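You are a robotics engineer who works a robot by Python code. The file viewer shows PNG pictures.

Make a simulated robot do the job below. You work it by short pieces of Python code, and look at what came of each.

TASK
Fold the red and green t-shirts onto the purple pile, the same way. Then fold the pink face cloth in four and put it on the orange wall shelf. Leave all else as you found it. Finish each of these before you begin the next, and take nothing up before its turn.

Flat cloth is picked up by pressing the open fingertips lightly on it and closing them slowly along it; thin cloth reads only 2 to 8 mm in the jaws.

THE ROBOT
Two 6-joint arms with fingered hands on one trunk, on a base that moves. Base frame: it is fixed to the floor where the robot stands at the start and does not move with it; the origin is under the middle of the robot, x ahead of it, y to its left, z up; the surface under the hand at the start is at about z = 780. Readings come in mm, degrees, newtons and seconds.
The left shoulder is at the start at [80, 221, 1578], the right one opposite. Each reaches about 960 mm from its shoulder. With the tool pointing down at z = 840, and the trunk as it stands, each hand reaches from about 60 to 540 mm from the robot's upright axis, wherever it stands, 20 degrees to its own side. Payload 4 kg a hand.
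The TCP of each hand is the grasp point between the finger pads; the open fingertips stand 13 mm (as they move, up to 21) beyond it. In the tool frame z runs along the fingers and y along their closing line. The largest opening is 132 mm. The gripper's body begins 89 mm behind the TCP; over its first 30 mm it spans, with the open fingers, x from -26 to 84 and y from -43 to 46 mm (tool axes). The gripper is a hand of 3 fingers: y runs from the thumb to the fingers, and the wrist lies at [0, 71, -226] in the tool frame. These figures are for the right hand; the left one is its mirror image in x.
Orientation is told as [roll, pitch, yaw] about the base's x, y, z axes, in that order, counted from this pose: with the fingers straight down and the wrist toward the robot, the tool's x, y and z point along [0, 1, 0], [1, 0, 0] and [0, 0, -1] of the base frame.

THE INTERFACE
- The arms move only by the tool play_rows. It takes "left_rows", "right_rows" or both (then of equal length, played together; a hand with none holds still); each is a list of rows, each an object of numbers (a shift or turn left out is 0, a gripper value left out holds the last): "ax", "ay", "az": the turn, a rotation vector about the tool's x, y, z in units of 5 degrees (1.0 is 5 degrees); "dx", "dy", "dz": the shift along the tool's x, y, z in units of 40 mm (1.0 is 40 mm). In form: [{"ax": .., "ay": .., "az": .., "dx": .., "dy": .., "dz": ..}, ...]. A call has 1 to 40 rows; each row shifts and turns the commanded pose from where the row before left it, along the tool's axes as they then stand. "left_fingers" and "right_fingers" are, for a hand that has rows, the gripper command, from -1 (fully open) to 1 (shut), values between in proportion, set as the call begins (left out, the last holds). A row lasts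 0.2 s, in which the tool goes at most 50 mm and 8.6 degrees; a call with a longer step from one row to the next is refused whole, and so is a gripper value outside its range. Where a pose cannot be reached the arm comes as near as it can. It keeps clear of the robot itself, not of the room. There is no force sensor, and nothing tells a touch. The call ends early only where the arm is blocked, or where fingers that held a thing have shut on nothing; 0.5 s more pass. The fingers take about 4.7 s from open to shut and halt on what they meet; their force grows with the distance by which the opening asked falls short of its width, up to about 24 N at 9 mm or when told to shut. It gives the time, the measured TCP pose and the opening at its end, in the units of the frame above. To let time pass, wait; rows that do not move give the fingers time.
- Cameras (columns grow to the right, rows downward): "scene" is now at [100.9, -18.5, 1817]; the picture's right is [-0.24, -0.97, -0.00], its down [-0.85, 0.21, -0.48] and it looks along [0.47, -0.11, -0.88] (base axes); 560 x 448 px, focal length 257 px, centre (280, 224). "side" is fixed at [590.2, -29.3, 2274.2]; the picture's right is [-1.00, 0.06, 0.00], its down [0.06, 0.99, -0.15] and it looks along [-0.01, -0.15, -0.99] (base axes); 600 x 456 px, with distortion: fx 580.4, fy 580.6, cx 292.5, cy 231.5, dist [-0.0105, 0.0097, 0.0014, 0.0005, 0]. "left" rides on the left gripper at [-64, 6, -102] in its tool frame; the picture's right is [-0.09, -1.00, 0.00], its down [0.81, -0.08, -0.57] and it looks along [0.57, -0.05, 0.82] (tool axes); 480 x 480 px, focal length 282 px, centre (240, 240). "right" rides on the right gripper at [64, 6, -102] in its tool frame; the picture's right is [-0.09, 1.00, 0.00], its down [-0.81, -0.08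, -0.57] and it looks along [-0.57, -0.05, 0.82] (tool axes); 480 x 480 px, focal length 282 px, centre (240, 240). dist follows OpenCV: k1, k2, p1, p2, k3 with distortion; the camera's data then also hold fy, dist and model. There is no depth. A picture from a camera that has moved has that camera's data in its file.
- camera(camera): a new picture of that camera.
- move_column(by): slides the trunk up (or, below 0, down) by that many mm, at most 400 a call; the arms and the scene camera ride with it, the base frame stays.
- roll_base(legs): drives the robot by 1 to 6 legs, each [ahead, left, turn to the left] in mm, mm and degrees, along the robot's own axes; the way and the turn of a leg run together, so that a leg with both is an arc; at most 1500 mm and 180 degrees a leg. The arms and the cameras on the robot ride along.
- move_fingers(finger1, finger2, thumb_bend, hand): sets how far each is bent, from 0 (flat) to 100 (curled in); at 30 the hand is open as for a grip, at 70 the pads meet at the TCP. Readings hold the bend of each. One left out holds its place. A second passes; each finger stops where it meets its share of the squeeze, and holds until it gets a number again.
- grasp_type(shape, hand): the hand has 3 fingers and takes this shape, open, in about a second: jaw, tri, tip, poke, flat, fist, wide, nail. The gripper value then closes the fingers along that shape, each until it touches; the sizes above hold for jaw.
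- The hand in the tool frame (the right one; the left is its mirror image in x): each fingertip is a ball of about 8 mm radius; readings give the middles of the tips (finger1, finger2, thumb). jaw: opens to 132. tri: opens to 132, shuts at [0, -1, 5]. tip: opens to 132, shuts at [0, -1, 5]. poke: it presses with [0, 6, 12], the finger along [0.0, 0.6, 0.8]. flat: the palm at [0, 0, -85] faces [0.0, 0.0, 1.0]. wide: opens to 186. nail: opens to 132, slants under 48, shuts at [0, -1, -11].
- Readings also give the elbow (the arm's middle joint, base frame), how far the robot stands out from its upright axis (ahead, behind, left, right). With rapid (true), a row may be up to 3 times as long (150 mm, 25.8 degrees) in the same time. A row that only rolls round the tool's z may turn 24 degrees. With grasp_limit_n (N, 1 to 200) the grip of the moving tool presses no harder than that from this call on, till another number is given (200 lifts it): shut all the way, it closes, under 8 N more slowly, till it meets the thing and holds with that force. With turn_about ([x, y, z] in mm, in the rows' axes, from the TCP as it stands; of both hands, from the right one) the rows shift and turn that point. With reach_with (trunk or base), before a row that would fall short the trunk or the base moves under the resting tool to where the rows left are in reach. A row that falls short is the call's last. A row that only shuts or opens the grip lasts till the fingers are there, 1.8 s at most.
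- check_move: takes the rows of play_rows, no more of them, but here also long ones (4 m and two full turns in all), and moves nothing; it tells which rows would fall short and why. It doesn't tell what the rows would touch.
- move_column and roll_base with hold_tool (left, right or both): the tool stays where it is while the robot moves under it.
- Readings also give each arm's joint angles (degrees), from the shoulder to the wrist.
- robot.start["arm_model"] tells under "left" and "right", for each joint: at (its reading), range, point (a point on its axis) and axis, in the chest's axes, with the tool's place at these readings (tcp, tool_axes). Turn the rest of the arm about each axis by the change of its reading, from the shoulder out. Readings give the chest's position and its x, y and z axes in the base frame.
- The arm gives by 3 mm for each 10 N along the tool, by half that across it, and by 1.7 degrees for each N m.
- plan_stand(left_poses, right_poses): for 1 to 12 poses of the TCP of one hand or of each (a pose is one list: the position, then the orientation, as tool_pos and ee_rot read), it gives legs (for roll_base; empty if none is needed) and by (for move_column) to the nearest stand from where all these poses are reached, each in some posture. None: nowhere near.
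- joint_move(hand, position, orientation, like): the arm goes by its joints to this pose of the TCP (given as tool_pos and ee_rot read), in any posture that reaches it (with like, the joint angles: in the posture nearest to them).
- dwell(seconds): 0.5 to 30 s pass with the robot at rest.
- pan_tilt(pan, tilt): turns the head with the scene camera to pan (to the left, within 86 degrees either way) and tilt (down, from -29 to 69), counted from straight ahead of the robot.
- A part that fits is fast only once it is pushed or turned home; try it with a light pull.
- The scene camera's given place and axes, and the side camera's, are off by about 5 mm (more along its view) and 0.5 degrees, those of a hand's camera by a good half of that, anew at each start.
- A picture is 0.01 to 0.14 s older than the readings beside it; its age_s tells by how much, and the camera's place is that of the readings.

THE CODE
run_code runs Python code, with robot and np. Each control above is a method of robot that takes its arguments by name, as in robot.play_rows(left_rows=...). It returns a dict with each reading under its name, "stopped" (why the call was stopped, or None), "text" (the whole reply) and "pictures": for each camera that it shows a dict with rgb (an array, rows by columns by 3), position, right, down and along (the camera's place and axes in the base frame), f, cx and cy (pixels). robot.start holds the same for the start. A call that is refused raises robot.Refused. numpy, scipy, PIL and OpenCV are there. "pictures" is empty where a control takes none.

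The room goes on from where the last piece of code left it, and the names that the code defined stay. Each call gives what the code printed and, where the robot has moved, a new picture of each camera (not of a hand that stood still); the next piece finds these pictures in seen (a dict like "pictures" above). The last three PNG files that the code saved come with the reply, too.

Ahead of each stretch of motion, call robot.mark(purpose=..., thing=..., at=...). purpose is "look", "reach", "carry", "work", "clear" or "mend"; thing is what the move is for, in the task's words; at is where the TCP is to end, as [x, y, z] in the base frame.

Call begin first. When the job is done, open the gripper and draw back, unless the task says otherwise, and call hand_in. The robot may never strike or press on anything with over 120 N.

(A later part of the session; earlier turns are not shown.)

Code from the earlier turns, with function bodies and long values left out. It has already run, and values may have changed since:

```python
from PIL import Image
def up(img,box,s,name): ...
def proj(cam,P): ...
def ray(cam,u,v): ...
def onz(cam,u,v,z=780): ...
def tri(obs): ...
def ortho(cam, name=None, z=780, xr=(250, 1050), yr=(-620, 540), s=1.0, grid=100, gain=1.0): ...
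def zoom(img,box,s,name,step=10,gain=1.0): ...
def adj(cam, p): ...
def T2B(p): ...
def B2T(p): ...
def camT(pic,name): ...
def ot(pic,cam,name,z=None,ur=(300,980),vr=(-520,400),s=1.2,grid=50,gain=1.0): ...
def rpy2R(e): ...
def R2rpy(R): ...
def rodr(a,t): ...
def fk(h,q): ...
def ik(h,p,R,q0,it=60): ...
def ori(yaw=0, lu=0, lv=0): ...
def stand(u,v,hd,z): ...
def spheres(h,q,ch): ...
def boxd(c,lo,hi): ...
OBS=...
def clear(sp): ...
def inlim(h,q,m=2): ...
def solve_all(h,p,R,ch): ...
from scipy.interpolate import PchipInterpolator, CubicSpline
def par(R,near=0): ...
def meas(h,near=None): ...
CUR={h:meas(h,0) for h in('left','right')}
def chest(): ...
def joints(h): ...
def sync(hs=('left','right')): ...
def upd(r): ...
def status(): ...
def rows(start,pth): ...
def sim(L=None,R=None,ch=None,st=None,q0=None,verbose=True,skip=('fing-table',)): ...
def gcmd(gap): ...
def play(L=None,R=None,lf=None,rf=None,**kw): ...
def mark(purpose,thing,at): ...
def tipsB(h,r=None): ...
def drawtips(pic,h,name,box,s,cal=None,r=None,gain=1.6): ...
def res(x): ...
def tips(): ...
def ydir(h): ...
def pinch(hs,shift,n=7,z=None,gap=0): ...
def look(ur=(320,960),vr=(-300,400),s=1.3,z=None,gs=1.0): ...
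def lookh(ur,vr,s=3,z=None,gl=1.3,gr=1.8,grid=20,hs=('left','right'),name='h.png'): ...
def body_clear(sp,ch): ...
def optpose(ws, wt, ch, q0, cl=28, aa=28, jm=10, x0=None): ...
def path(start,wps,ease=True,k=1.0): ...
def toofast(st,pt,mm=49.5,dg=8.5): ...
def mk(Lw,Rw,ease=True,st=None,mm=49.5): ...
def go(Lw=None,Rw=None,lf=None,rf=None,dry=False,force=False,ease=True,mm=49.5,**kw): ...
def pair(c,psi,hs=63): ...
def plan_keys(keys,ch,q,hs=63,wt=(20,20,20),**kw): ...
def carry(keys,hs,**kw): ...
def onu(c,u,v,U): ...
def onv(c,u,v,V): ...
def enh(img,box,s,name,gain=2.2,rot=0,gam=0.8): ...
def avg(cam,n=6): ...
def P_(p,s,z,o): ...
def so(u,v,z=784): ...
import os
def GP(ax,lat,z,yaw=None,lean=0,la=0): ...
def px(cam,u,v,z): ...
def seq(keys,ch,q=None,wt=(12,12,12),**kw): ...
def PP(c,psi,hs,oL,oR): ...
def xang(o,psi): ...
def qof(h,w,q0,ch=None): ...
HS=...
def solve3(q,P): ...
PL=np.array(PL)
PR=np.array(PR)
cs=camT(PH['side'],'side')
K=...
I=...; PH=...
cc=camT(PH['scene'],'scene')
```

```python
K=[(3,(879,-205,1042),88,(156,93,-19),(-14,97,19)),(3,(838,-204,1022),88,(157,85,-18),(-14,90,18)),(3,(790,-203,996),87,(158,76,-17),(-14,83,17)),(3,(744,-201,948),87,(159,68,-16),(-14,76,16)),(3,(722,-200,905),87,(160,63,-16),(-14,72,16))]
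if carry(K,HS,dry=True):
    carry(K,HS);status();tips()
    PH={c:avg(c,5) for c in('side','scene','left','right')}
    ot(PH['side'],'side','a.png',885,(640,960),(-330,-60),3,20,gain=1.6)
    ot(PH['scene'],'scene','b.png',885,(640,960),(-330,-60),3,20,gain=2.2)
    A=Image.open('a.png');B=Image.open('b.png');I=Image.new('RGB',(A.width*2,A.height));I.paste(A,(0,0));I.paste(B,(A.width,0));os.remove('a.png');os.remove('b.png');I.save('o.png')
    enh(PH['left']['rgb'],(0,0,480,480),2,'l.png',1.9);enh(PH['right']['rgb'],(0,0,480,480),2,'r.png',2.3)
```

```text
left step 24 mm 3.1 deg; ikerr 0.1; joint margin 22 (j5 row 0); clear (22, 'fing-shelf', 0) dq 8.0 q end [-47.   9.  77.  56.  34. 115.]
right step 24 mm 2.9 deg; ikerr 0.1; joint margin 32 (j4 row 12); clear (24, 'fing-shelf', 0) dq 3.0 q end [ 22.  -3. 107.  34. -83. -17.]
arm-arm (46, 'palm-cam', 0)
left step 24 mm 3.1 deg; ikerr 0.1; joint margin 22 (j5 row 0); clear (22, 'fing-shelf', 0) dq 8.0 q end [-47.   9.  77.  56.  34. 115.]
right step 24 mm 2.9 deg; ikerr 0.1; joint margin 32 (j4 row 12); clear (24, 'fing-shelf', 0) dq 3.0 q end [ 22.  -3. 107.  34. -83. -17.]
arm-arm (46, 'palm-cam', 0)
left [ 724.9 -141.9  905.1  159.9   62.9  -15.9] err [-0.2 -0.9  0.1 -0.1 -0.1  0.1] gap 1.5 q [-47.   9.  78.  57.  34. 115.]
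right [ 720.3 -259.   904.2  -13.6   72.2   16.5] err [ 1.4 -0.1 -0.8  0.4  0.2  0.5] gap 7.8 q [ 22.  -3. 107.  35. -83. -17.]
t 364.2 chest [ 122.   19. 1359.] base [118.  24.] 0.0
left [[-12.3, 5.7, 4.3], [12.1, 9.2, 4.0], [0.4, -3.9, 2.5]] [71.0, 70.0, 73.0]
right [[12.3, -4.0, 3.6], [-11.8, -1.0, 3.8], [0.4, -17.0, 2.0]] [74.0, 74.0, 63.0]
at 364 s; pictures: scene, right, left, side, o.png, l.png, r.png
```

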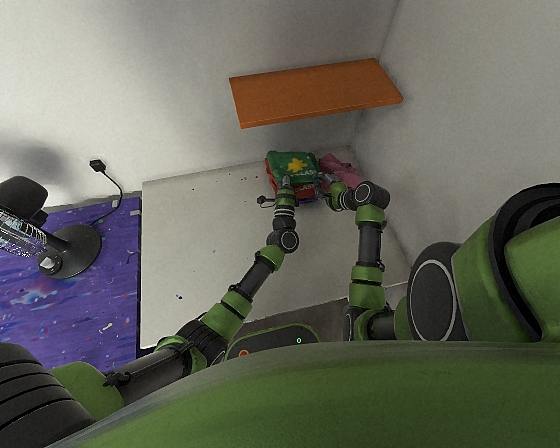

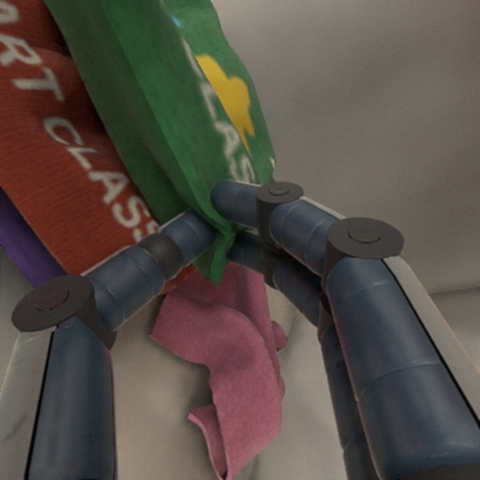

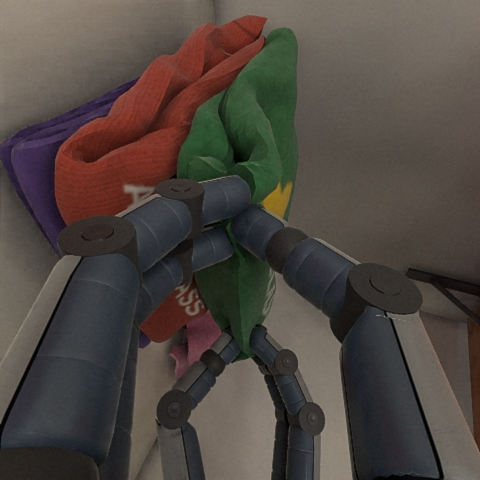

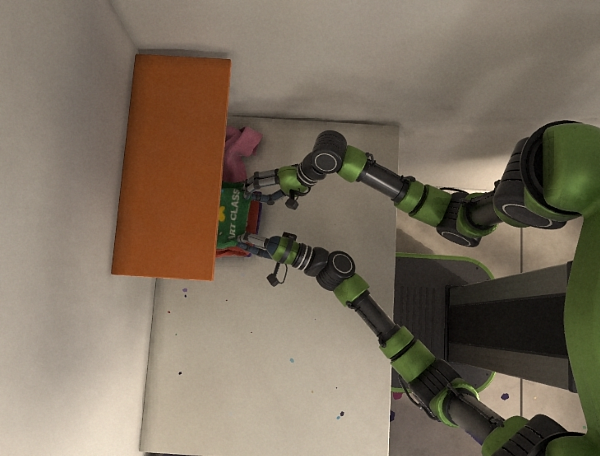

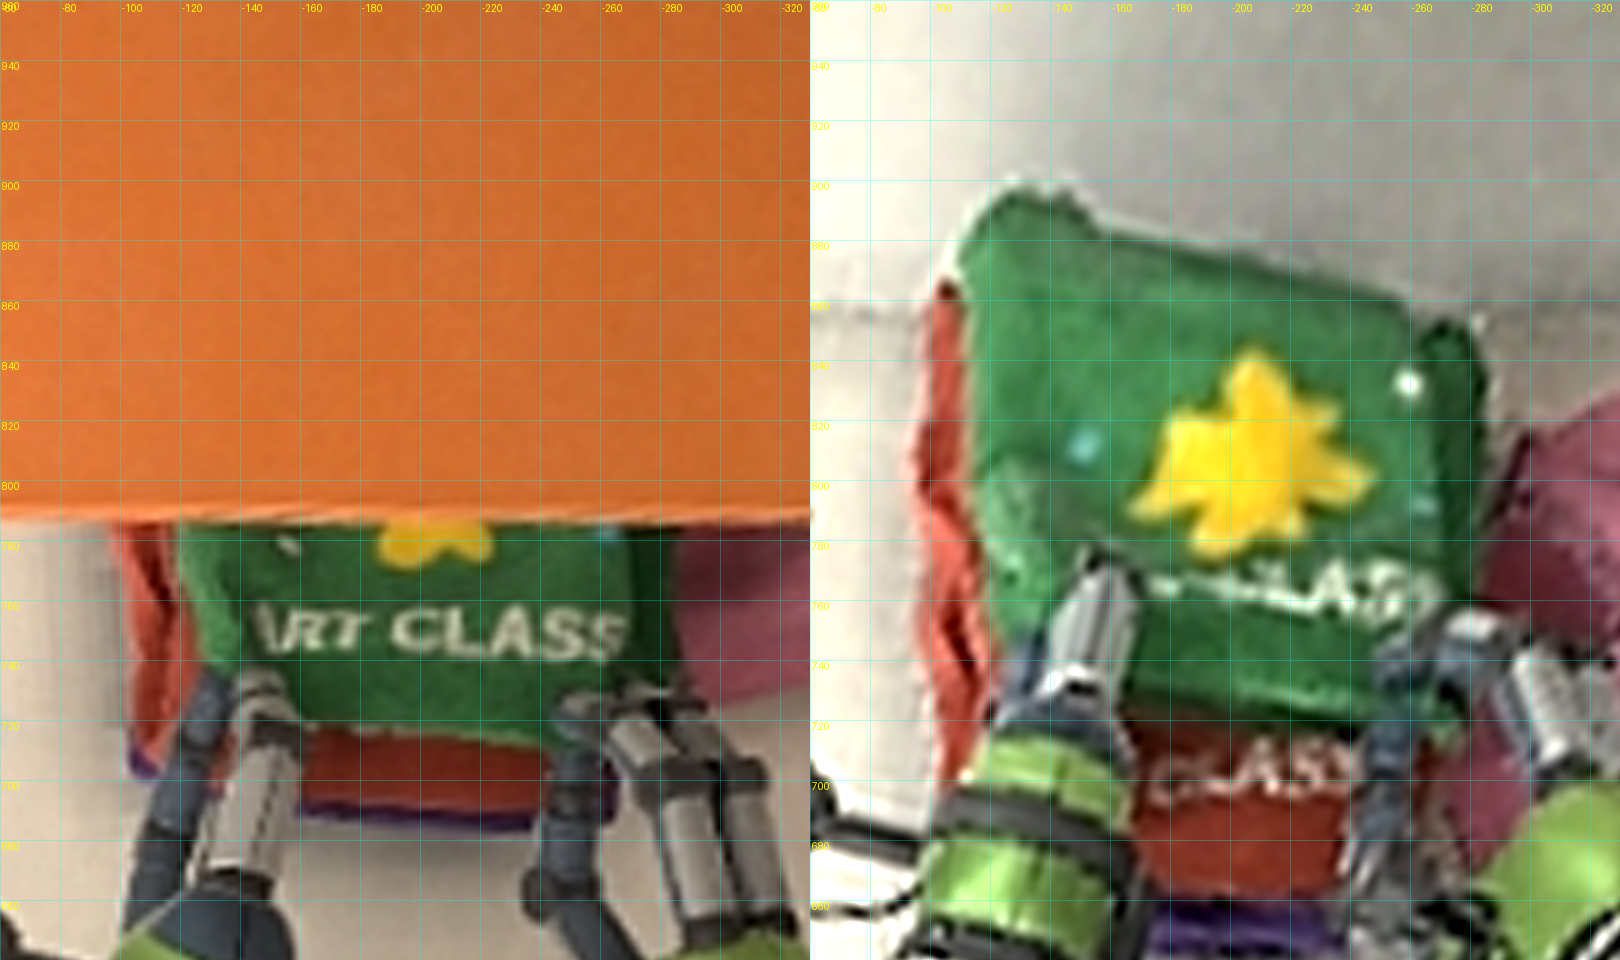

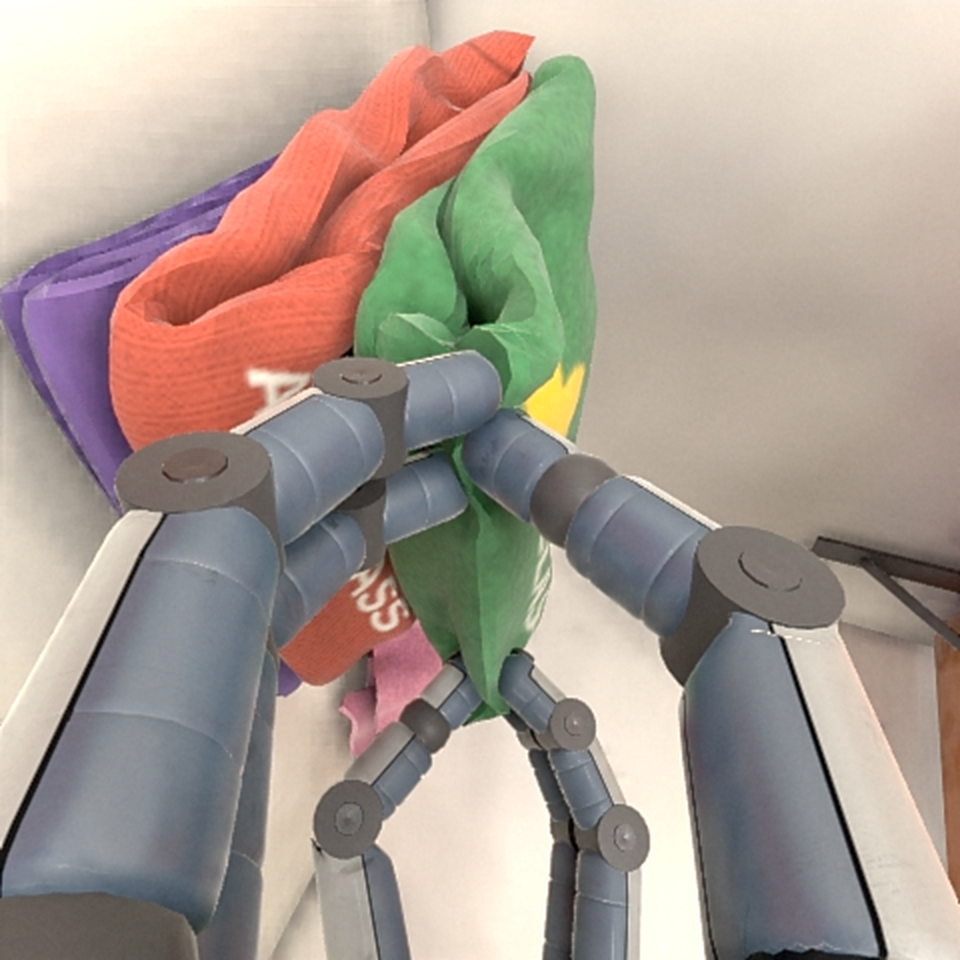

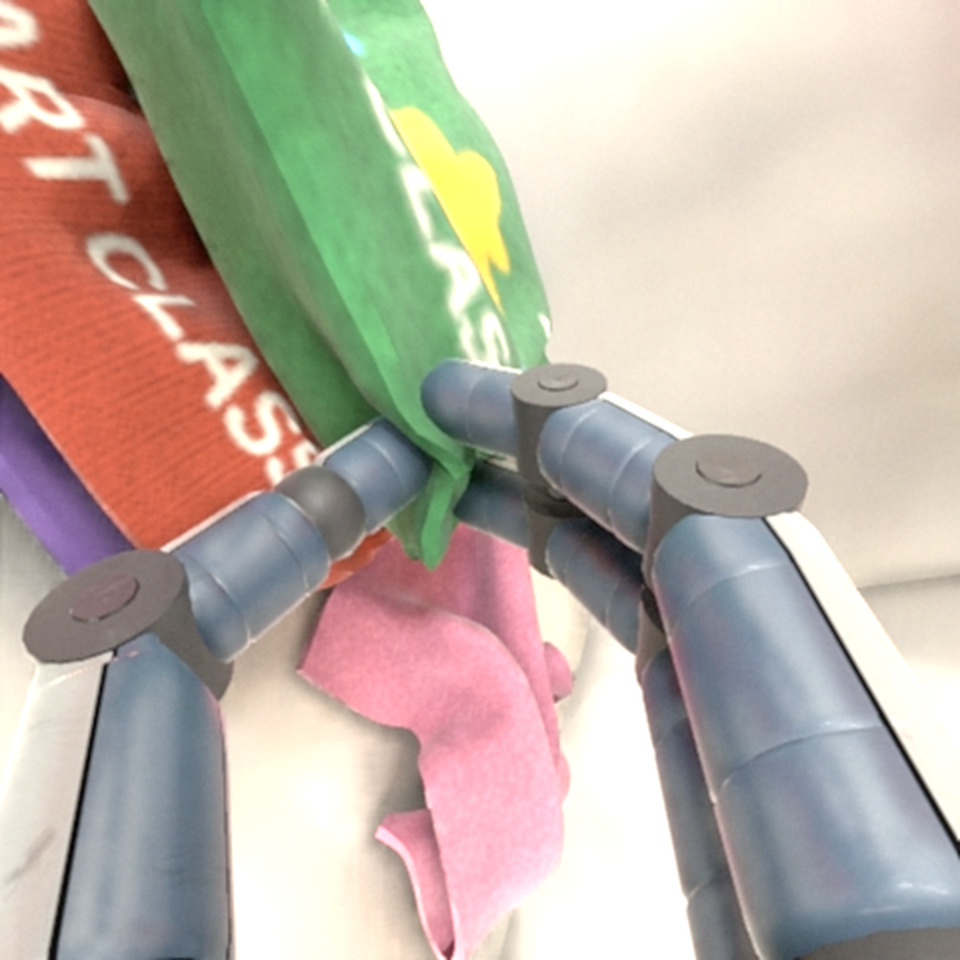

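```python
K=[(4,(707,-195,872),87,(160,60,-16),(-14,68,16))]
if carry(K,HS,dry=True):
    carry(K,HS);status()
    mark('clear','green t-shirt',[620,-195,900])
    a=CUR['left'][:3];b=CUR['right'][:3]
    Lw=[(4,[*(a+[-2,0,4])]),(3,[*(a+[-28,7,8])]),(5,[610,-80,915,155,52,-18])]
    Rw=[(4,[*(b+[-2,0,5])]),(3,[*(b+[-28,-7,8])]),(5,[610,-290,915,-22,58,12])]
    if go(Lw,Rw,dry=True):go(Lw,Rw,lf=gcmd(26),rf=gcmd(30));status()
    PH={c:avg(c,5) for c in('side','scene','left','right')}
    ot(PH['side'],'side','a.png',875,(640,960),(-330,-60),3,20,gain=1.6)
    ot(PH['scene'],'scene','b.png',875,(640,960),(-330,-60),3,20,gain=2.2)
    A=Image.open('a.png');B=Image.open('b.png');I=Image.new('RGB',(A.width*2,A.height));I.paste(A,(0,0));I.paste(B,(A.width,0));os.remove('a.png');os.remove('b.png');I.save('o.png')
    enh(PH['left']['rgb'],(0,0,480,480),2,'l.png',1.9);enh(PH['right']['rgb'],(0,0,480,480),2,'r.png',2.3)
```

```text
left step 13 mm 1.0 deg; ikerr 0.1; joint margin 55 (j5 row 3); clear (24, 'fing-pile', 1) dq 1.0 q end [-47.   8.  75.  57.  34. 117.]
right step 13 mm 1.4 deg; ikerr 0.1; joint margin 31 (j4 row 3); clear (32, 'fing-pile', 0) dq 1.0 q end [ 22.  -4. 105.  33. -84. -17.]
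arm-arm (47, 'palm-cam', 0)
left step 13 mm 1.0 deg; ikerr 0.1; joint margin 55 (j5 row 3); clear (24, 'fing-pile', 1) dq 1.0 q end [-47.   8.  75.  57.  34. 117.]
right step 13 mm 1.4 deg; ikerr 0.1; joint margin 31 (j4 row 3); clear (32, 'fing-pile', 0) dq 1.0 q end [ 22.  -4. 105.  33. -84. -17.]
arm-arm (47, 'palm-cam', 0)
left [ 709.8 -137.1  871.8  160.    59.8  -16. ] err [-0.3 -1.1 -0.2  0.  -0.2  0. ] gap 1.5 q [-47.   8.  76.  58.  34. 116.]
right [ 705.3 -254.2  871.3  -13.7   68.2   16.3] err [ 1.4 -0.3 -0.7  0.3  0.2  0.3] gap 7.8 q [ 22.  -5. 105.  33. -83. -18.]
t 365.6 chest [ 122.   19. 1359.] base [118.  24.] 0.0
left step 25 mm 2.5 deg; ikerr 0.2; joint margin 40 (j2 row 11); clear (27, 'fing-pile', 0) dq 9.0 q end [-50. -10. 107.  93.  27.  80.]
right step 21 mm 3.8 deg; ikerr 0.2; joint margin 8 (j4 row 11); clear (40, 'fing-pile', 0) dq 6.0 q end [  32.  -10.  122.   33. -107.   -9.]
arm-arm (49, 'palm-cam', 0)
left step 25 mm 2.5 deg; ikerr 0.2; joint margin 40 (j2 row 11); clear (27, 'fing-pile', 0) dq 9.0 q end [-50. -10. 107.  93.  27.  80.]
right step 21 mm 3.8 deg; ikerr 0.2; joint margin 8 (j4 row 11); clear (40, 'fing-pile', 0) dq 6.0 q end [  32.  -10.  122.   33. -107.   -9.]
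arm-arm (49, 'palm-cam', 0)
left [610.4 -80.7 914.8 155.1  51.9 -18. ] err [ 0.4 -0.7 -0.2  0.1 -0.1 -0. ] gap 26.6 q [-50. -10. 107.  93.  27.  80.]
right [ 611.3 -290.8  913.7  -21.7   58.1   12.4] err [ 1.3 -0.8 -1.3  0.3  0.1  0.4] gap 31.1 q [  32.  -10.  122.   34. -107.  -10.]
t 370.0 chest [ 121.   19. 1359.] base [118.  24.] 0.0
at 370 s; pictures: scene, right, left, side, o.png, l.png, r.png
```

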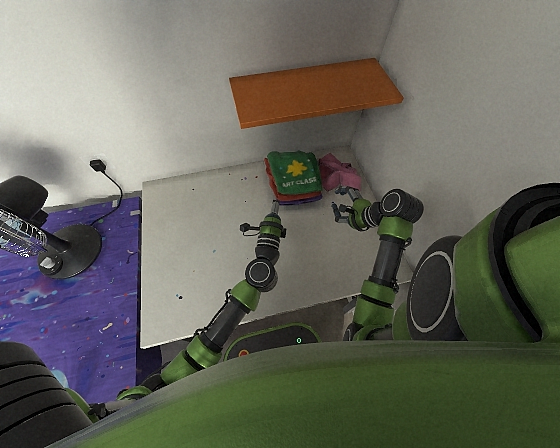

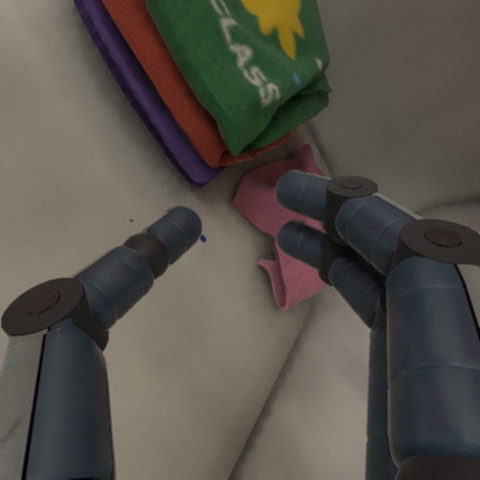

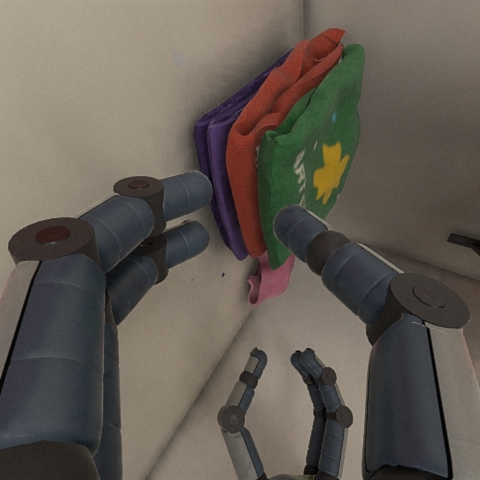

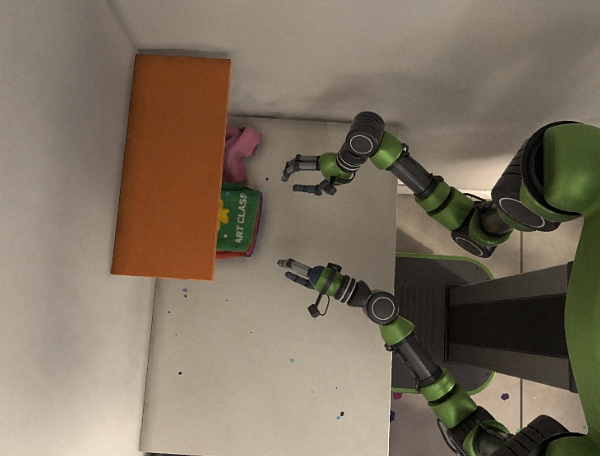

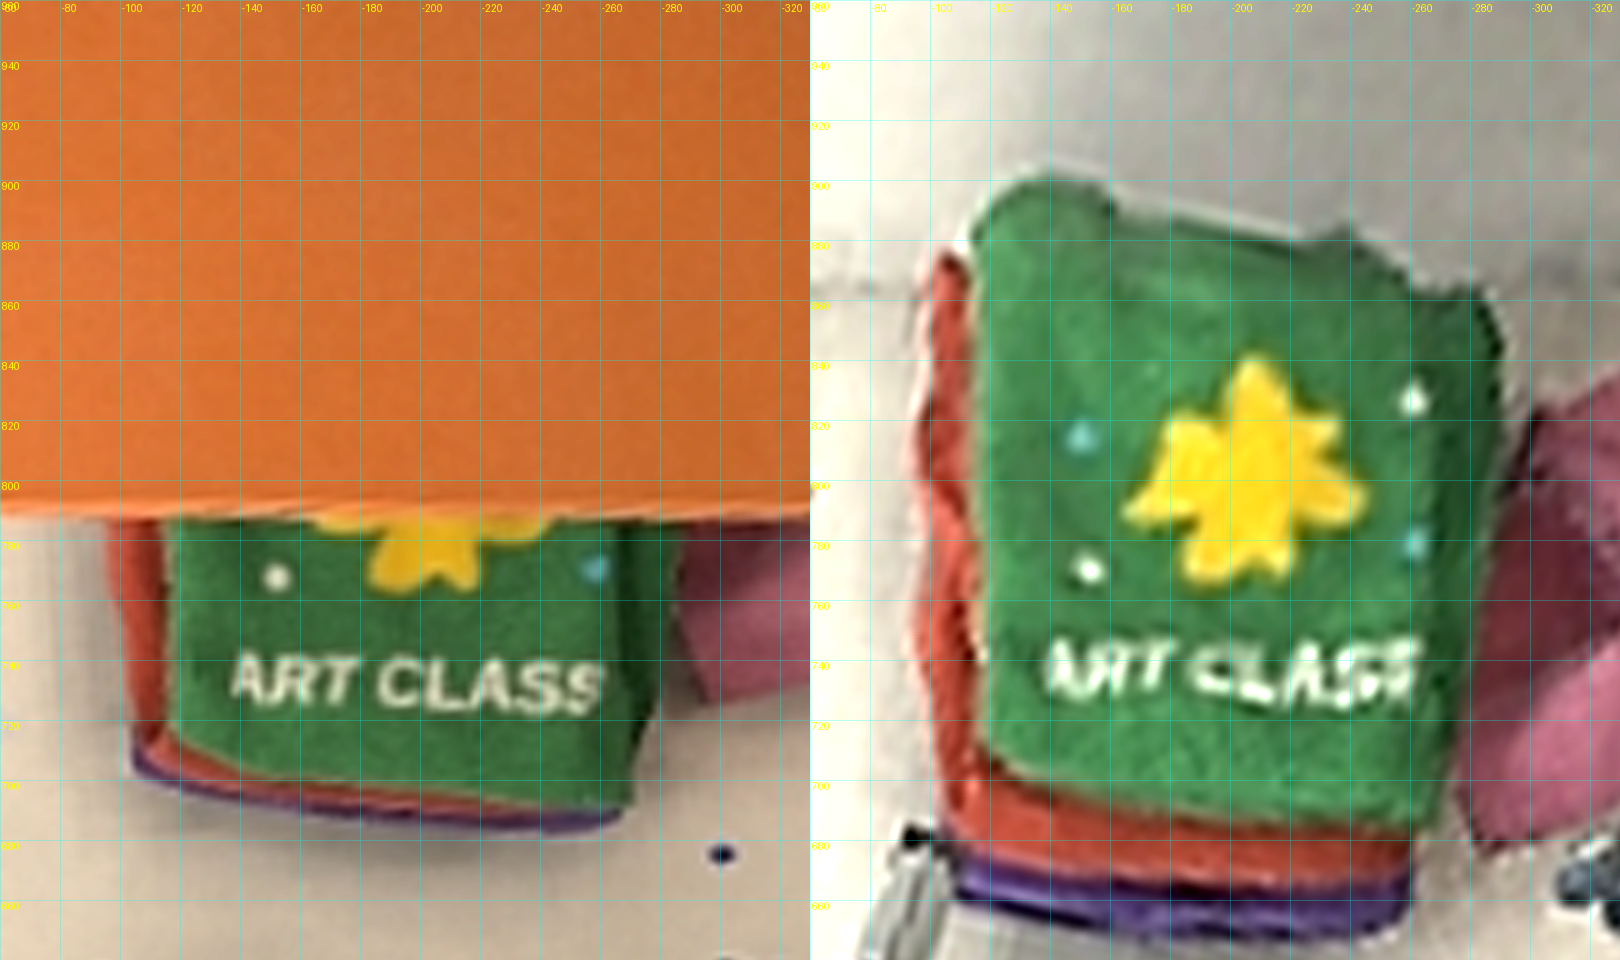

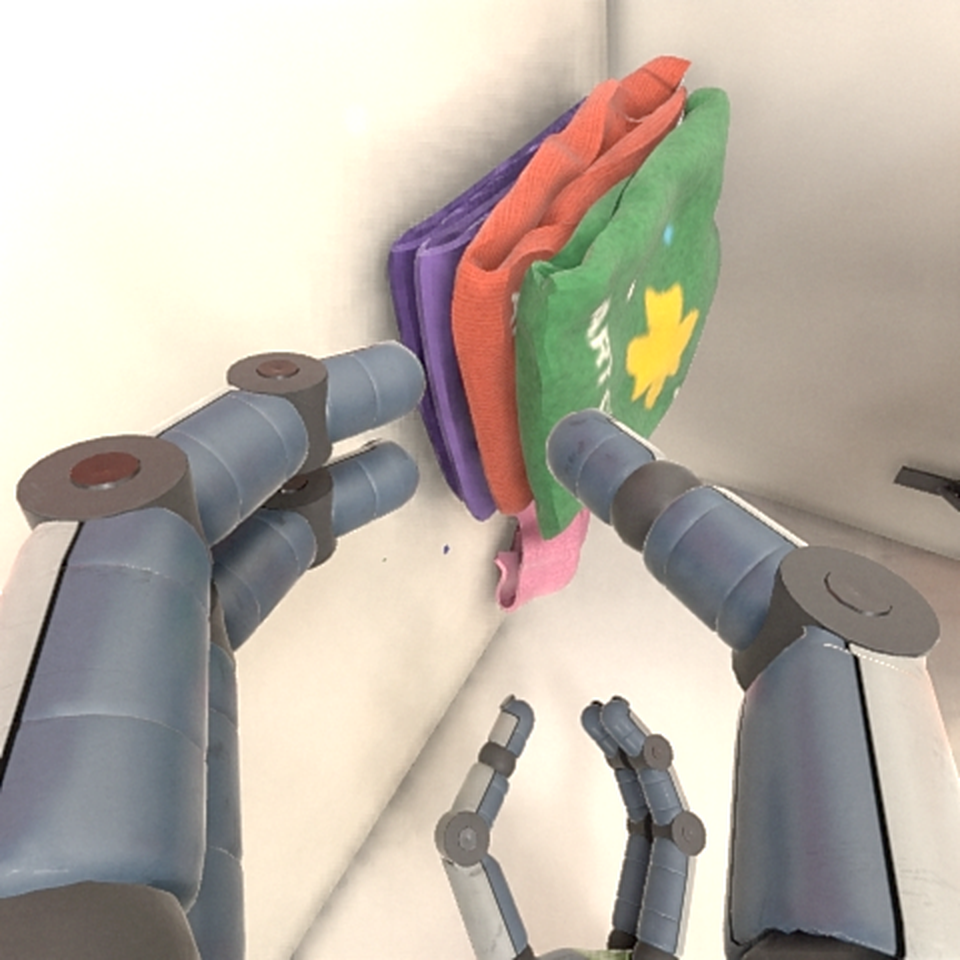

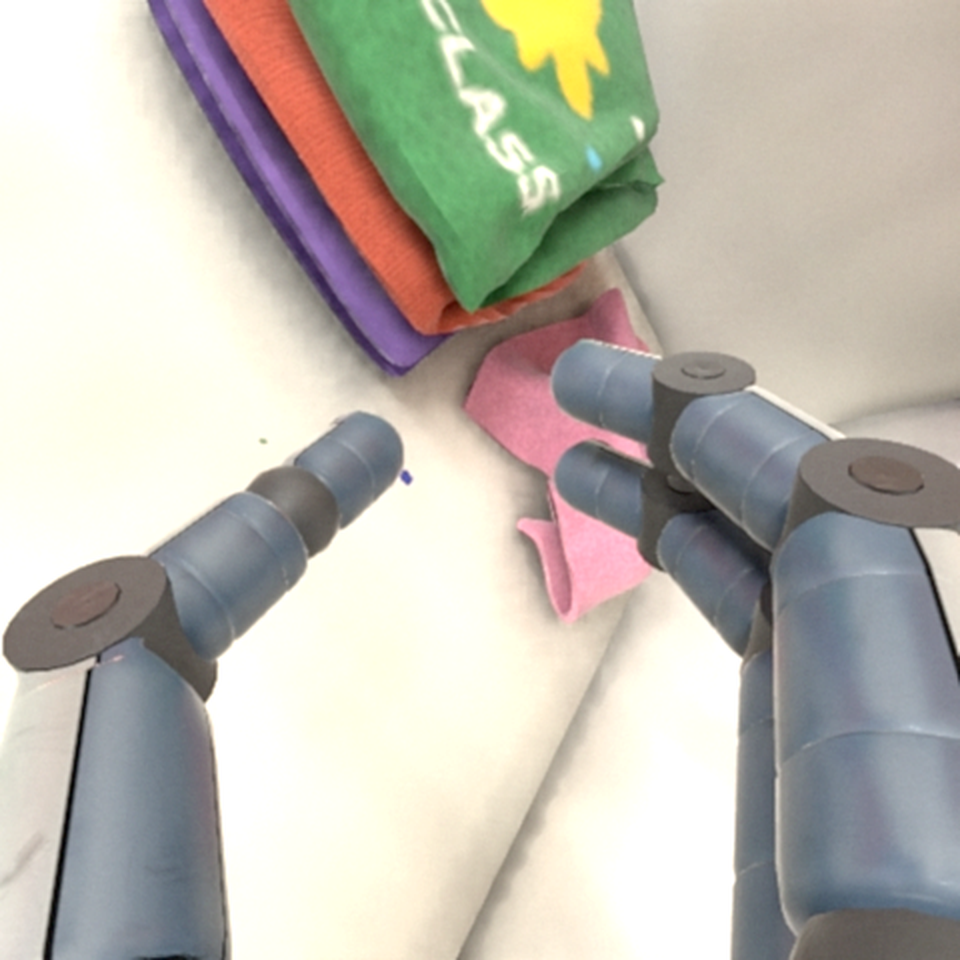

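```python
PH={c:avg(c,10) for c in('side','scene','left','right')};C={c:camT(PH[c],c) for c in PH}
# left-camera points on the pile's left side
for n,p in[('purple near corner low',(195,123)),('purple far low',(292,49))]:print(n,np.round(onz(C['left'],*p,785)))
for n,p in[('red far tip',(343,29)),('red bulge',(303,41)),('red mid',(278,70)),('red near',(232,130))]:print(n,[np.round(onz(C['left'],*p,z)) for z in(825,835,845,855)])
ot(PH['side'],'side','a.png',795,(660,950),(-500,-270),3.2,20,gain=2.0)
ot(PH['scene'],'scene','b.png',795,(660,950),(-500,-270),3.2,20,gain=2.4)
A=Image.open('a.png');B=Image.open('b.png');I=Image.new('RGB',(A.width*2,A.height));I.paste(A,(0,0));I.paste(B,(A.width,0));os.remove('a.png');os.remove('b.png');I.save('o.png')
enh(PH['scene']['rgb'],(255,140,375,215),10,'s.png',2.3)
```

```text
purple near corner low [ 719. -115.  785.]
purple far low [ 909. -126.  785.]
red far tip [array([ 969., -126.,  825.]), array([ 941., -117.,  835.]), array([ 913., -108.,  845.]), array([885., -99., 855.])]
red bulge [array([ 857., -100.,  825.]), array([837., -92., 835.]), array([816., -85., 845.]), array([796., -78., 855.])]
red mid [array([ 804., -104.,  825.]), array([787., -97., 835.]), array([770., -89., 845.]), array([753., -82., 855.])]
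red near [array([ 721., -116.,  825.]), array([ 709., -108.,  835.]), array([ 698., -100.,  845.]), array([687., -91., 855.])]
at 370 s; pictures: o.png, s.png
```

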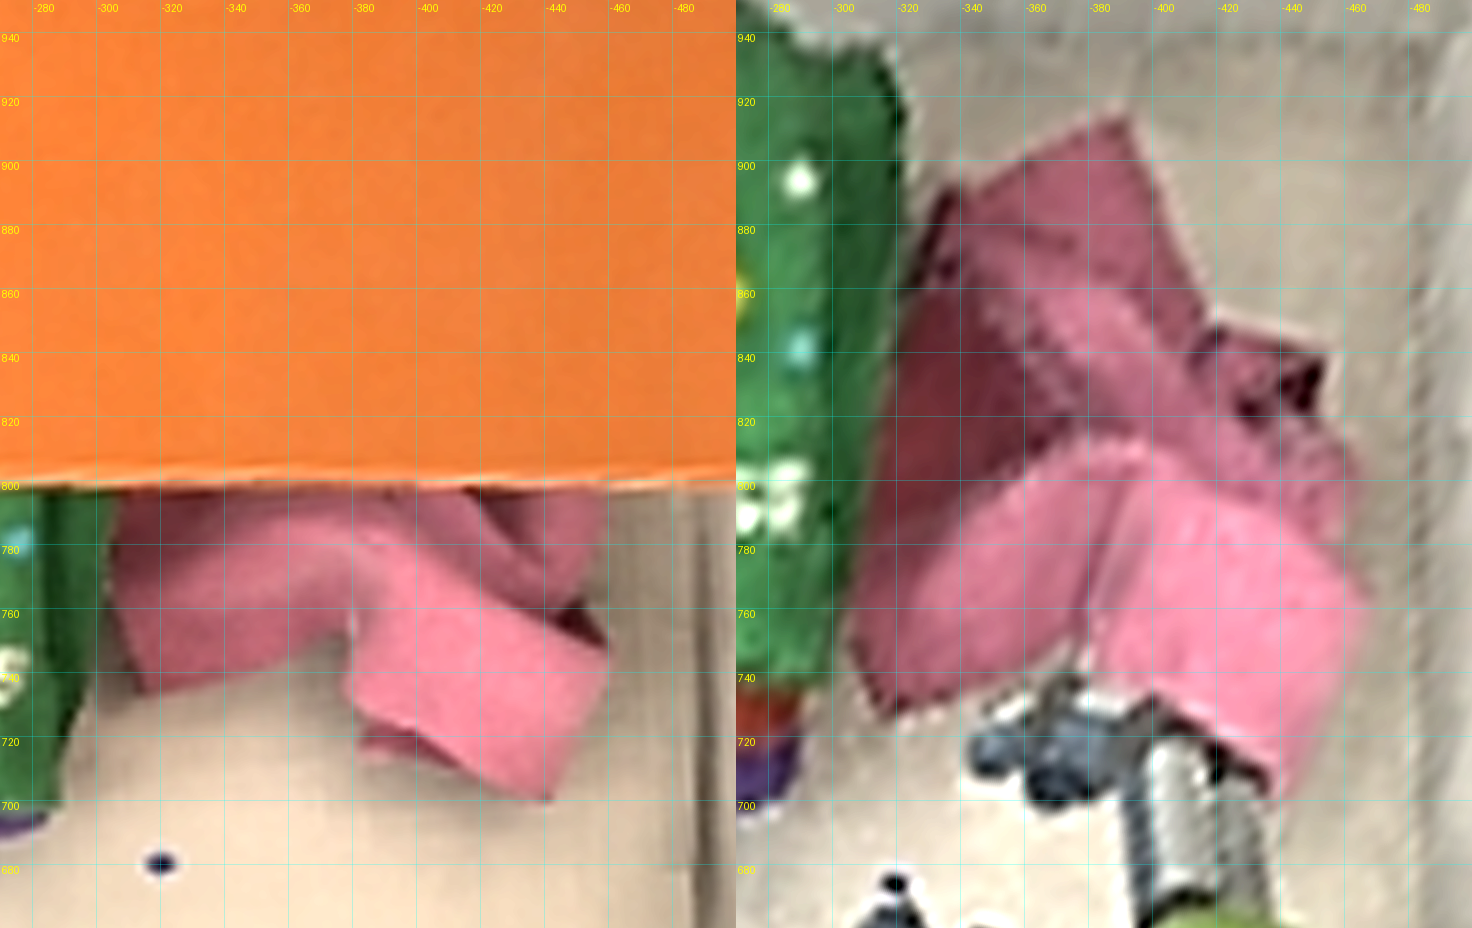

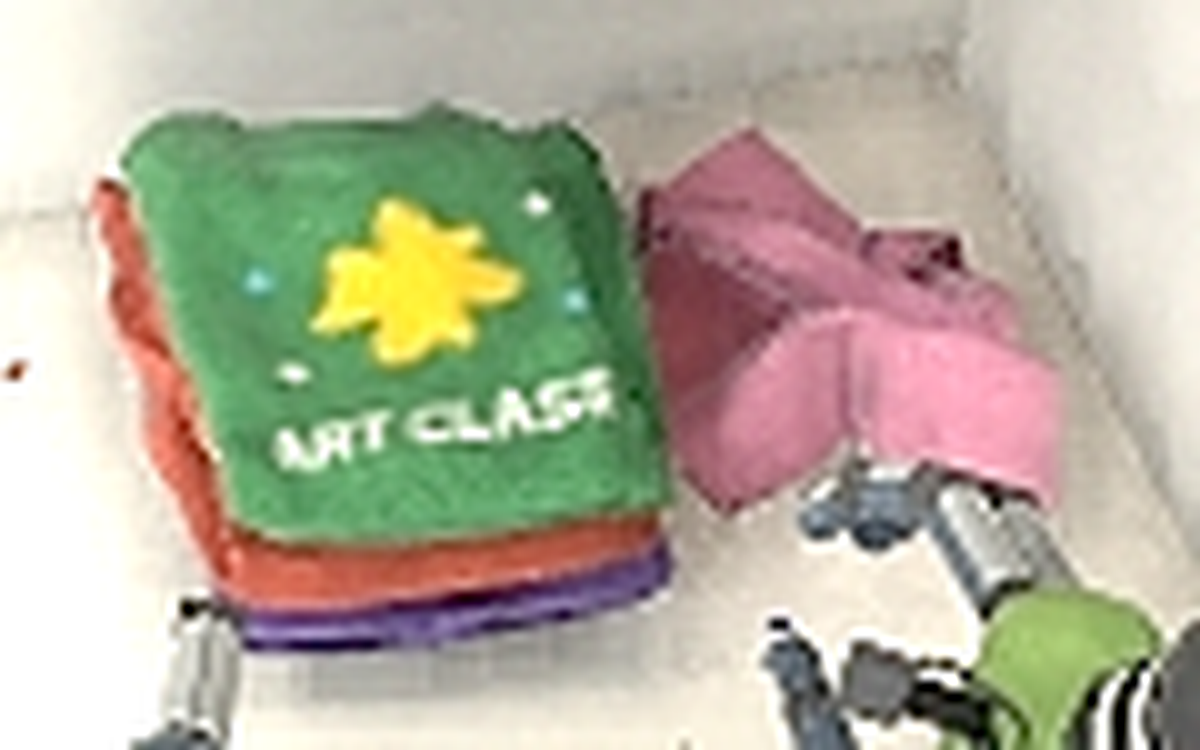

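```python
OBS['pile']=([695,-288,781],[915,-100,885])
def jpath(h,qt,n,near=None):
    ch=chest();q0=joints(h);s=PchipInterpolator([-1,0,n,n+1],[0,0,1,1])(np.arange(1,n+1));out=[];yaw=CUR[h][3]
    p0,R0_=fk(h,q0)[:2];off=CUR[h][:3]-(ch[0]+ch[1]@p0)
    for t in s:
        p,R=fk(h,q0+(qt-q0)*t)[:2];o=par(ch[1]@R,yaw);yaw=o[0];out.append(np.r_[ch[0]+ch[1]@p+off*(1-t),o])
    return np.array(out)
qt,e=qof('left',[520,215,900,112,0,0],[5,-15,120,40,-90,110]);print(np.round(qt),e)
Rw=[(6,[650,-305,890,-62,45,8]),(7,[685,-322,872,-120,22,8]),(6,[728,-328,845,-168,7,10])]
_,PR=mk(None,Rw);PL=jpath('left',qt,len(PR));print(len(PR));print(np.round(PL[::3]))
print(sim(PL,PR)[0],toofast(CUR['left'],PL,49.5))
print(robot.check_move(left_rows=rows(CUR['left'],PL),right_rows=rows(CUR['right'],PR))['text'][:300])
```

```text
[   7.   -8.  129.   40. -105.  121.] 0.00019860185444171868
26
[[611. -80. 917. 155.  52. -19.]
 [622. -84. 937. 150.  54. -23.]
 [636. -86. 968. 140.  54. -31.]
 [642. -75. 986. 127.  50. -37.]
 [637. -39. 975. 114.  41. -35.]
 [620.  27. 944. 108.  29. -26.]
 [588. 108. 916. 107.  18. -14.]
 [548. 177. 902. 110.   7.  -5.]
 [522. 212. 900. 112.   0.  -0.]]
left step 31 mm 5.7 deg; ikerr 0.2; joint margin 10 (j4 row 25); clear (125, 'fing-pile', 5) dq 8.0 q end [   7.   -8.  129.   40. -105.  121.]
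right step 8 mm 8.4 deg; ikerr 0.2; joint margin 5 (j4 row 4); clear (19, 'wrist-rwall', 13) dq 8.0 q end [ 23.  14.  90.  34. -68. 146.]
arm-arm (143, 'palm-cam', 0)
True 0.6658826946060232
every row is in reach
left fingertips at the last pose, as now bent (base frame): [[548.0, 172.0, 895.0], [525.0, 166.0, 895.0], [548.0, 128.0, 896.0]]
right fingertips at the last pose, as now bent (base frame): [[664.0, -427.0, 834.0], [662.0, -404.0, 837.0], [710.0, -412.0, 844.0]]
at 370 s; pictures: scene, side
```

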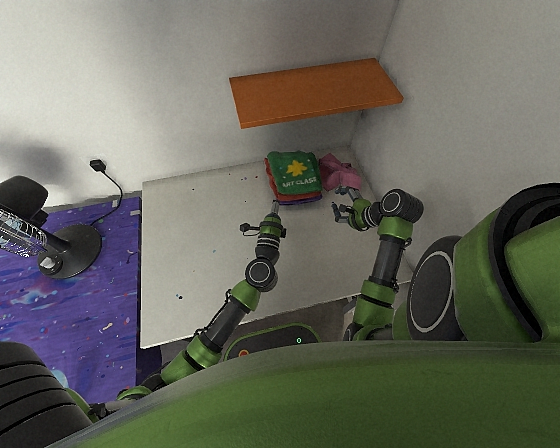

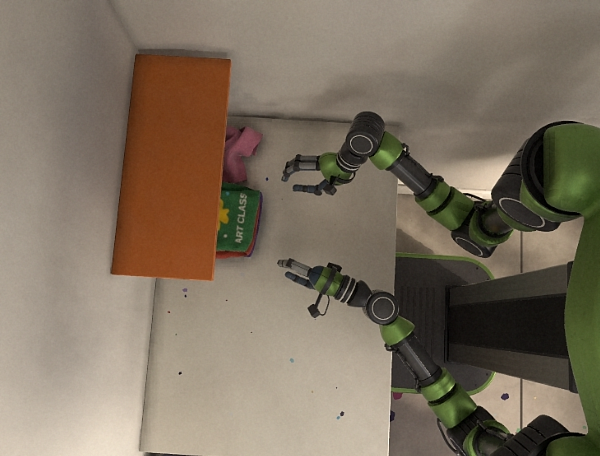

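```python
Rw=[(6,[650,-300,890,-62,45,7]),(7,[680,-316,872,-120,22,5]),(6,[728,-328,845,-168,7,9])]
_,PR=mk(None,Rw);PL=jpath('left',qt,len(PR))
if sim(PL,PR)[0]:
    mark('reach','pink face cloth',[745,-325,796]);play(PL,PR,lf=gcmd(32),rf=gcmd(32));status()
    p=avg('right',5);ot(p,'right','h.png',786,(680,840),(-400,-250),6,20,gain=2.4);enh(p['rgb'],(0,0,480,480),2,'r.png',2.2)
```

```text
left step 31 mm 5.7 deg; ikerr 0.2; joint margin 10 (j4 row 25); clear (125, 'fing-pile', 5) dq 8.0 q end [   7.   -8.  129.   40. -105.  121.]
right step 9 mm 8.4 deg; ikerr 0.2; joint margin 5 (j4 row 4); clear (26, 'fing-pile', 20) dq 8.0 q end [ 22.  14.  90.  33. -67. 146.]
arm-arm (143, 'palm-cam', 0)
left [519.7 214.6 899.9 112.1  -0.3   0.1] err [-0.3 -0.4 -0.1  0.1 -0.3  0.1] gap 32.2 q [   8.   -8.  129.   40. -105.  121.]
right [ 729.9 -328.2  844.2 -167.9    7.     9.2] err [ 1.9 -0.2 -0.8  0.1 -0.   0.2] gap 31.8 q [ 22.  14.  91.  33. -68. 146.]
t 375.8 chest [ 122.   20. 1359.] base [118.  24.] 0.0
at 376 s; pictures: scene, right, left, side, h.png, r.png
```

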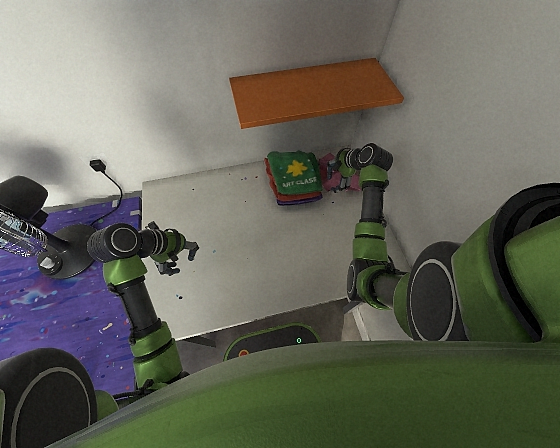

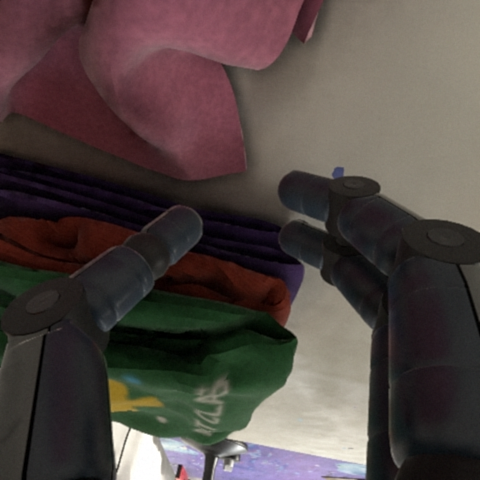

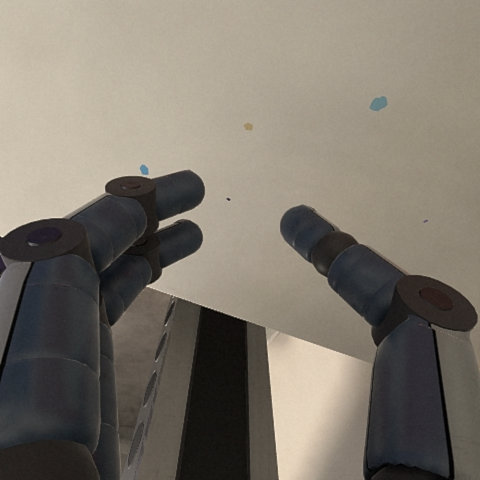

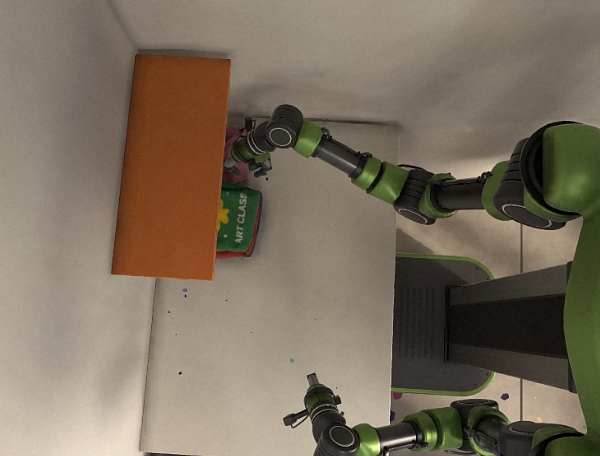

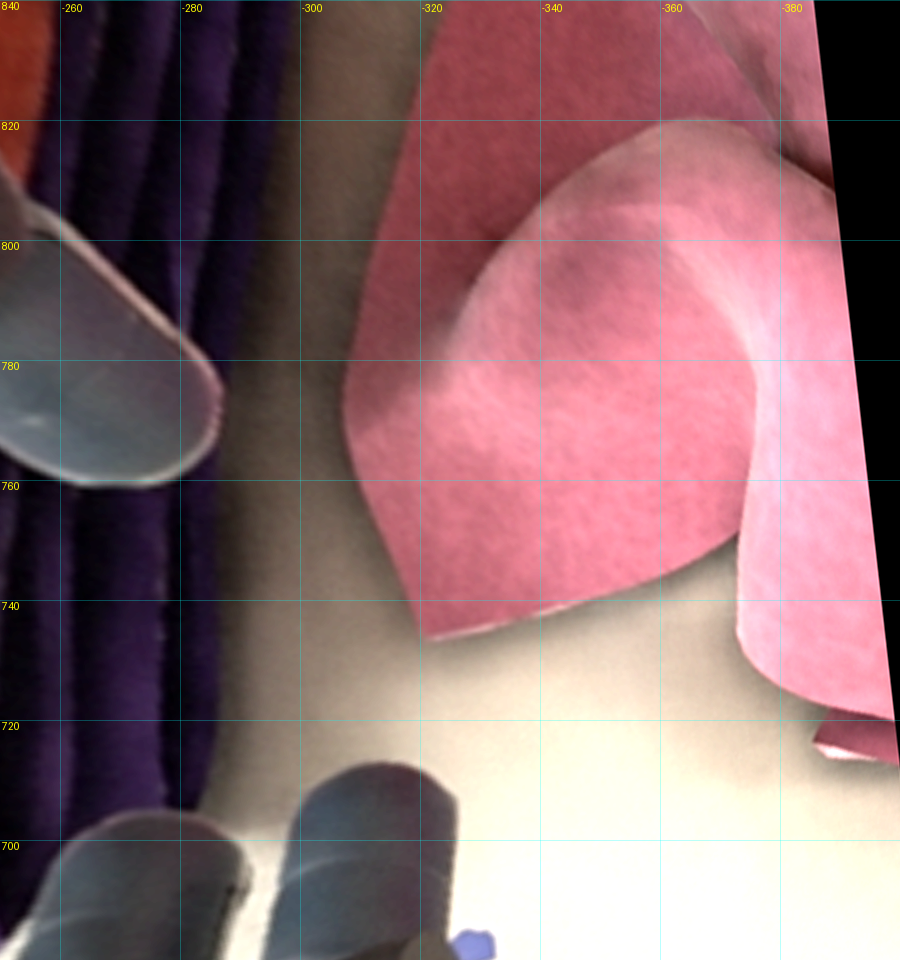

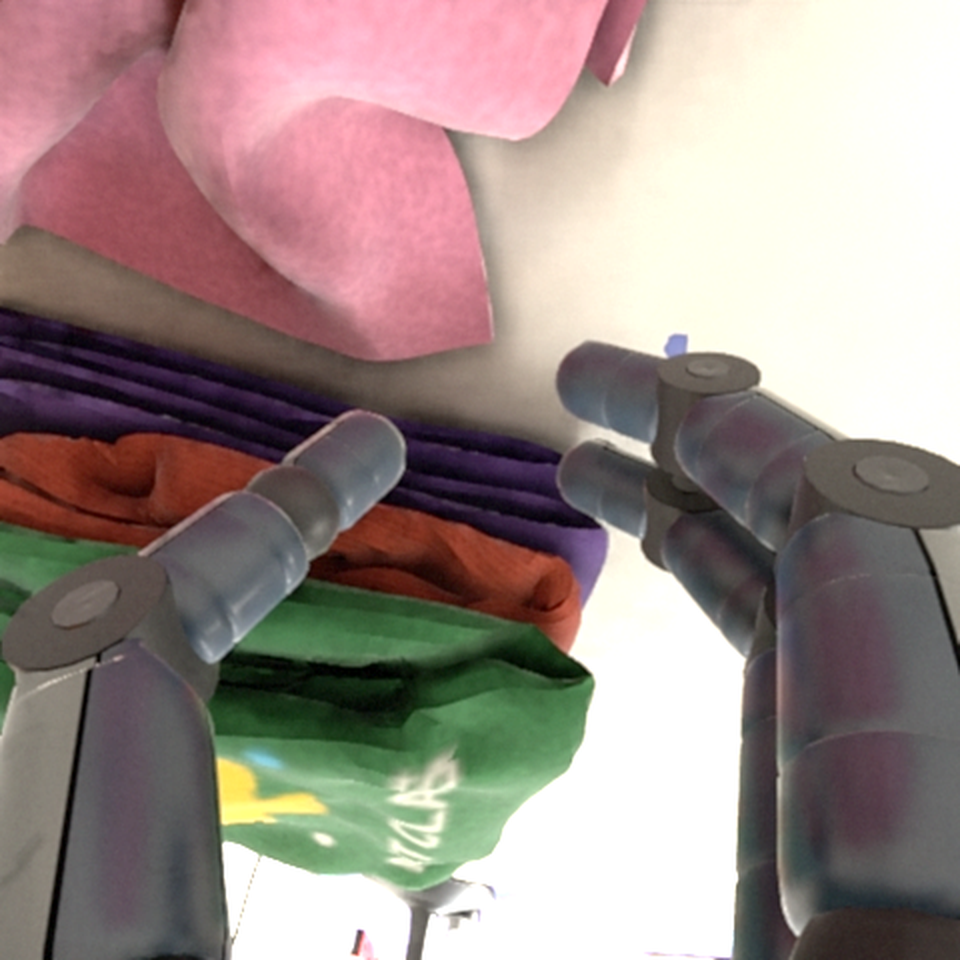

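```python
Rw=[(3,[746,-327,808,-166,3,7]),(3,[747,-327,793.2])]
if go(None,Rw,dry=True):
    go(None,Rw);status()
    pinch(['right'],-8,n=7,z=793.2);status();tips()
    mark('carry','pink face cloth',[560,-80,1150])
    Rw=[(4,[715,-335,850,-164,5,5]),(5,[620,-335,950,-150,10,0])]
    if go(None,Rw,dry=True):go(None,Rw);status();tips()
    enh(avg('right',3)['rgb'],(0,0,480,480),2,'r.png',2.0)
```

```text
right step 18 mm 2.3 deg; ikerr 0.1; joint margin 27 (j5 row 0); clear (12, 'palm-pile', 4) dq 5.0 q end [ 20.  18.  77.  31. -62. 142.]
arm-arm (334, 'upper-upper', 0)
right step 18 mm 2.3 deg; ikerr 0.1; joint margin 27 (j5 row 0); clear (12, 'palm-pile', 4) dq 5.0 q end [ 20.  18.  77.  31. -62. 142.]
arm-arm (334, 'upper-upper', 0)
left [519.  215.2 900.  112.1  -0.3   0.1] err [-1.   0.2 -0.   0.1 -0.3  0.1] gap 32.2 q [   8.   -8.  129.   40. -105.  121.]
right [ 748.7 -327.1  796.5 -166.     3.2    6.8] err [ 1.7 -0.1  3.3  0.   0.2 -0.2] gap 32.6 q [ 20.  18.  78.  31. -62. 142.]
t 377.4 chest [ 120.   20. 1360.] base [118.  24.] 0.0
right step 2 mm 0.0 deg; ikerr 0.1; joint margin 30 (j5 row 5); clear (10, 'palm-pile', 2) dq 0.0 q end [ 20.  20.  75.  31. -61. 142.]
arm-arm (336, 'upper-upper', 0)
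left [519.3 214.8 900.1 112.1  -0.3   0.1] err [-0.7 -0.2  0.1  0.1 -0.3  0.1] gap 32.2 q [   8.   -8.  129.   40. -105.  121.]
right [ 756.8 -325.2  796.4 -166.     3.4    6.8] err [ 2.  -0.1  3.2  0.   0.4 -0.2] gap 0.0 q [ 20.  19.  76.  31. -62. 142.]
t 379.8 chest [ 121.   20. 1360.] base [118.  24.] 0.0
left [[-11.4, 24.2, 5.4], [11.8, 23.7, 4.2], [0.6, -24.9, 3.5]] [60.0, 60.0, 60.0]
right [[12.0, 6.5, 6.3], [-12.8, 5.9, 5.5], [0.4, -10.8, 4.9]] [70.0, 70.0, 70.0]
right step 36 mm 4.5 deg; ikerr 0.1; joint margin 24 (j4 row 8); clear (12, 'palm-pile', 0) dq 8.0 q end [ 28.   5. 122.  37. -91. 133.]
arm-arm (327, 'upper-upper', 8)
right step 36 mm 4.5 deg; ikerr 0.1; joint margin 24 (j4 row 8); clear (12, 'palm-pile', 0) dq 8.0 q end [ 28.   5. 122.  37. -91. 133.]
arm-arm (327, 'upper-upper', 8)
left [519.9 214.6 899.9 112.1  -0.3   0.1] err [-0.1 -0.4 -0.1  0.1 -0.3  0.1] gap 32.2 q [   8.   -8.  129.   40. -105.  121.]
right [ 621.6 -335.5  948.4 -149.9   10.1    0.1] err [ 1.6 -0.5 -1.6  0.1  0.1  0.1] gap 0.0 q [ 28.   4. 122.  37. -92. 133.]
t 382.3 chest [ 122.   20. 1359.] base [118.  24.] 0.0
left [[-11.4, 24.2, 5.4], [11.8, 23.7, 4.2], [0.6, -24.9, 3.5]] [60.0, 60.0, 60.0]
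right [[11.8, 3.4, 5.2], [-12.0, 2.8, 4.5], [-0.4, -7.0, 1.7]] [72.0, 72.0, 75.0]
at 382 s; pictures: scene, right, side, r.png
```

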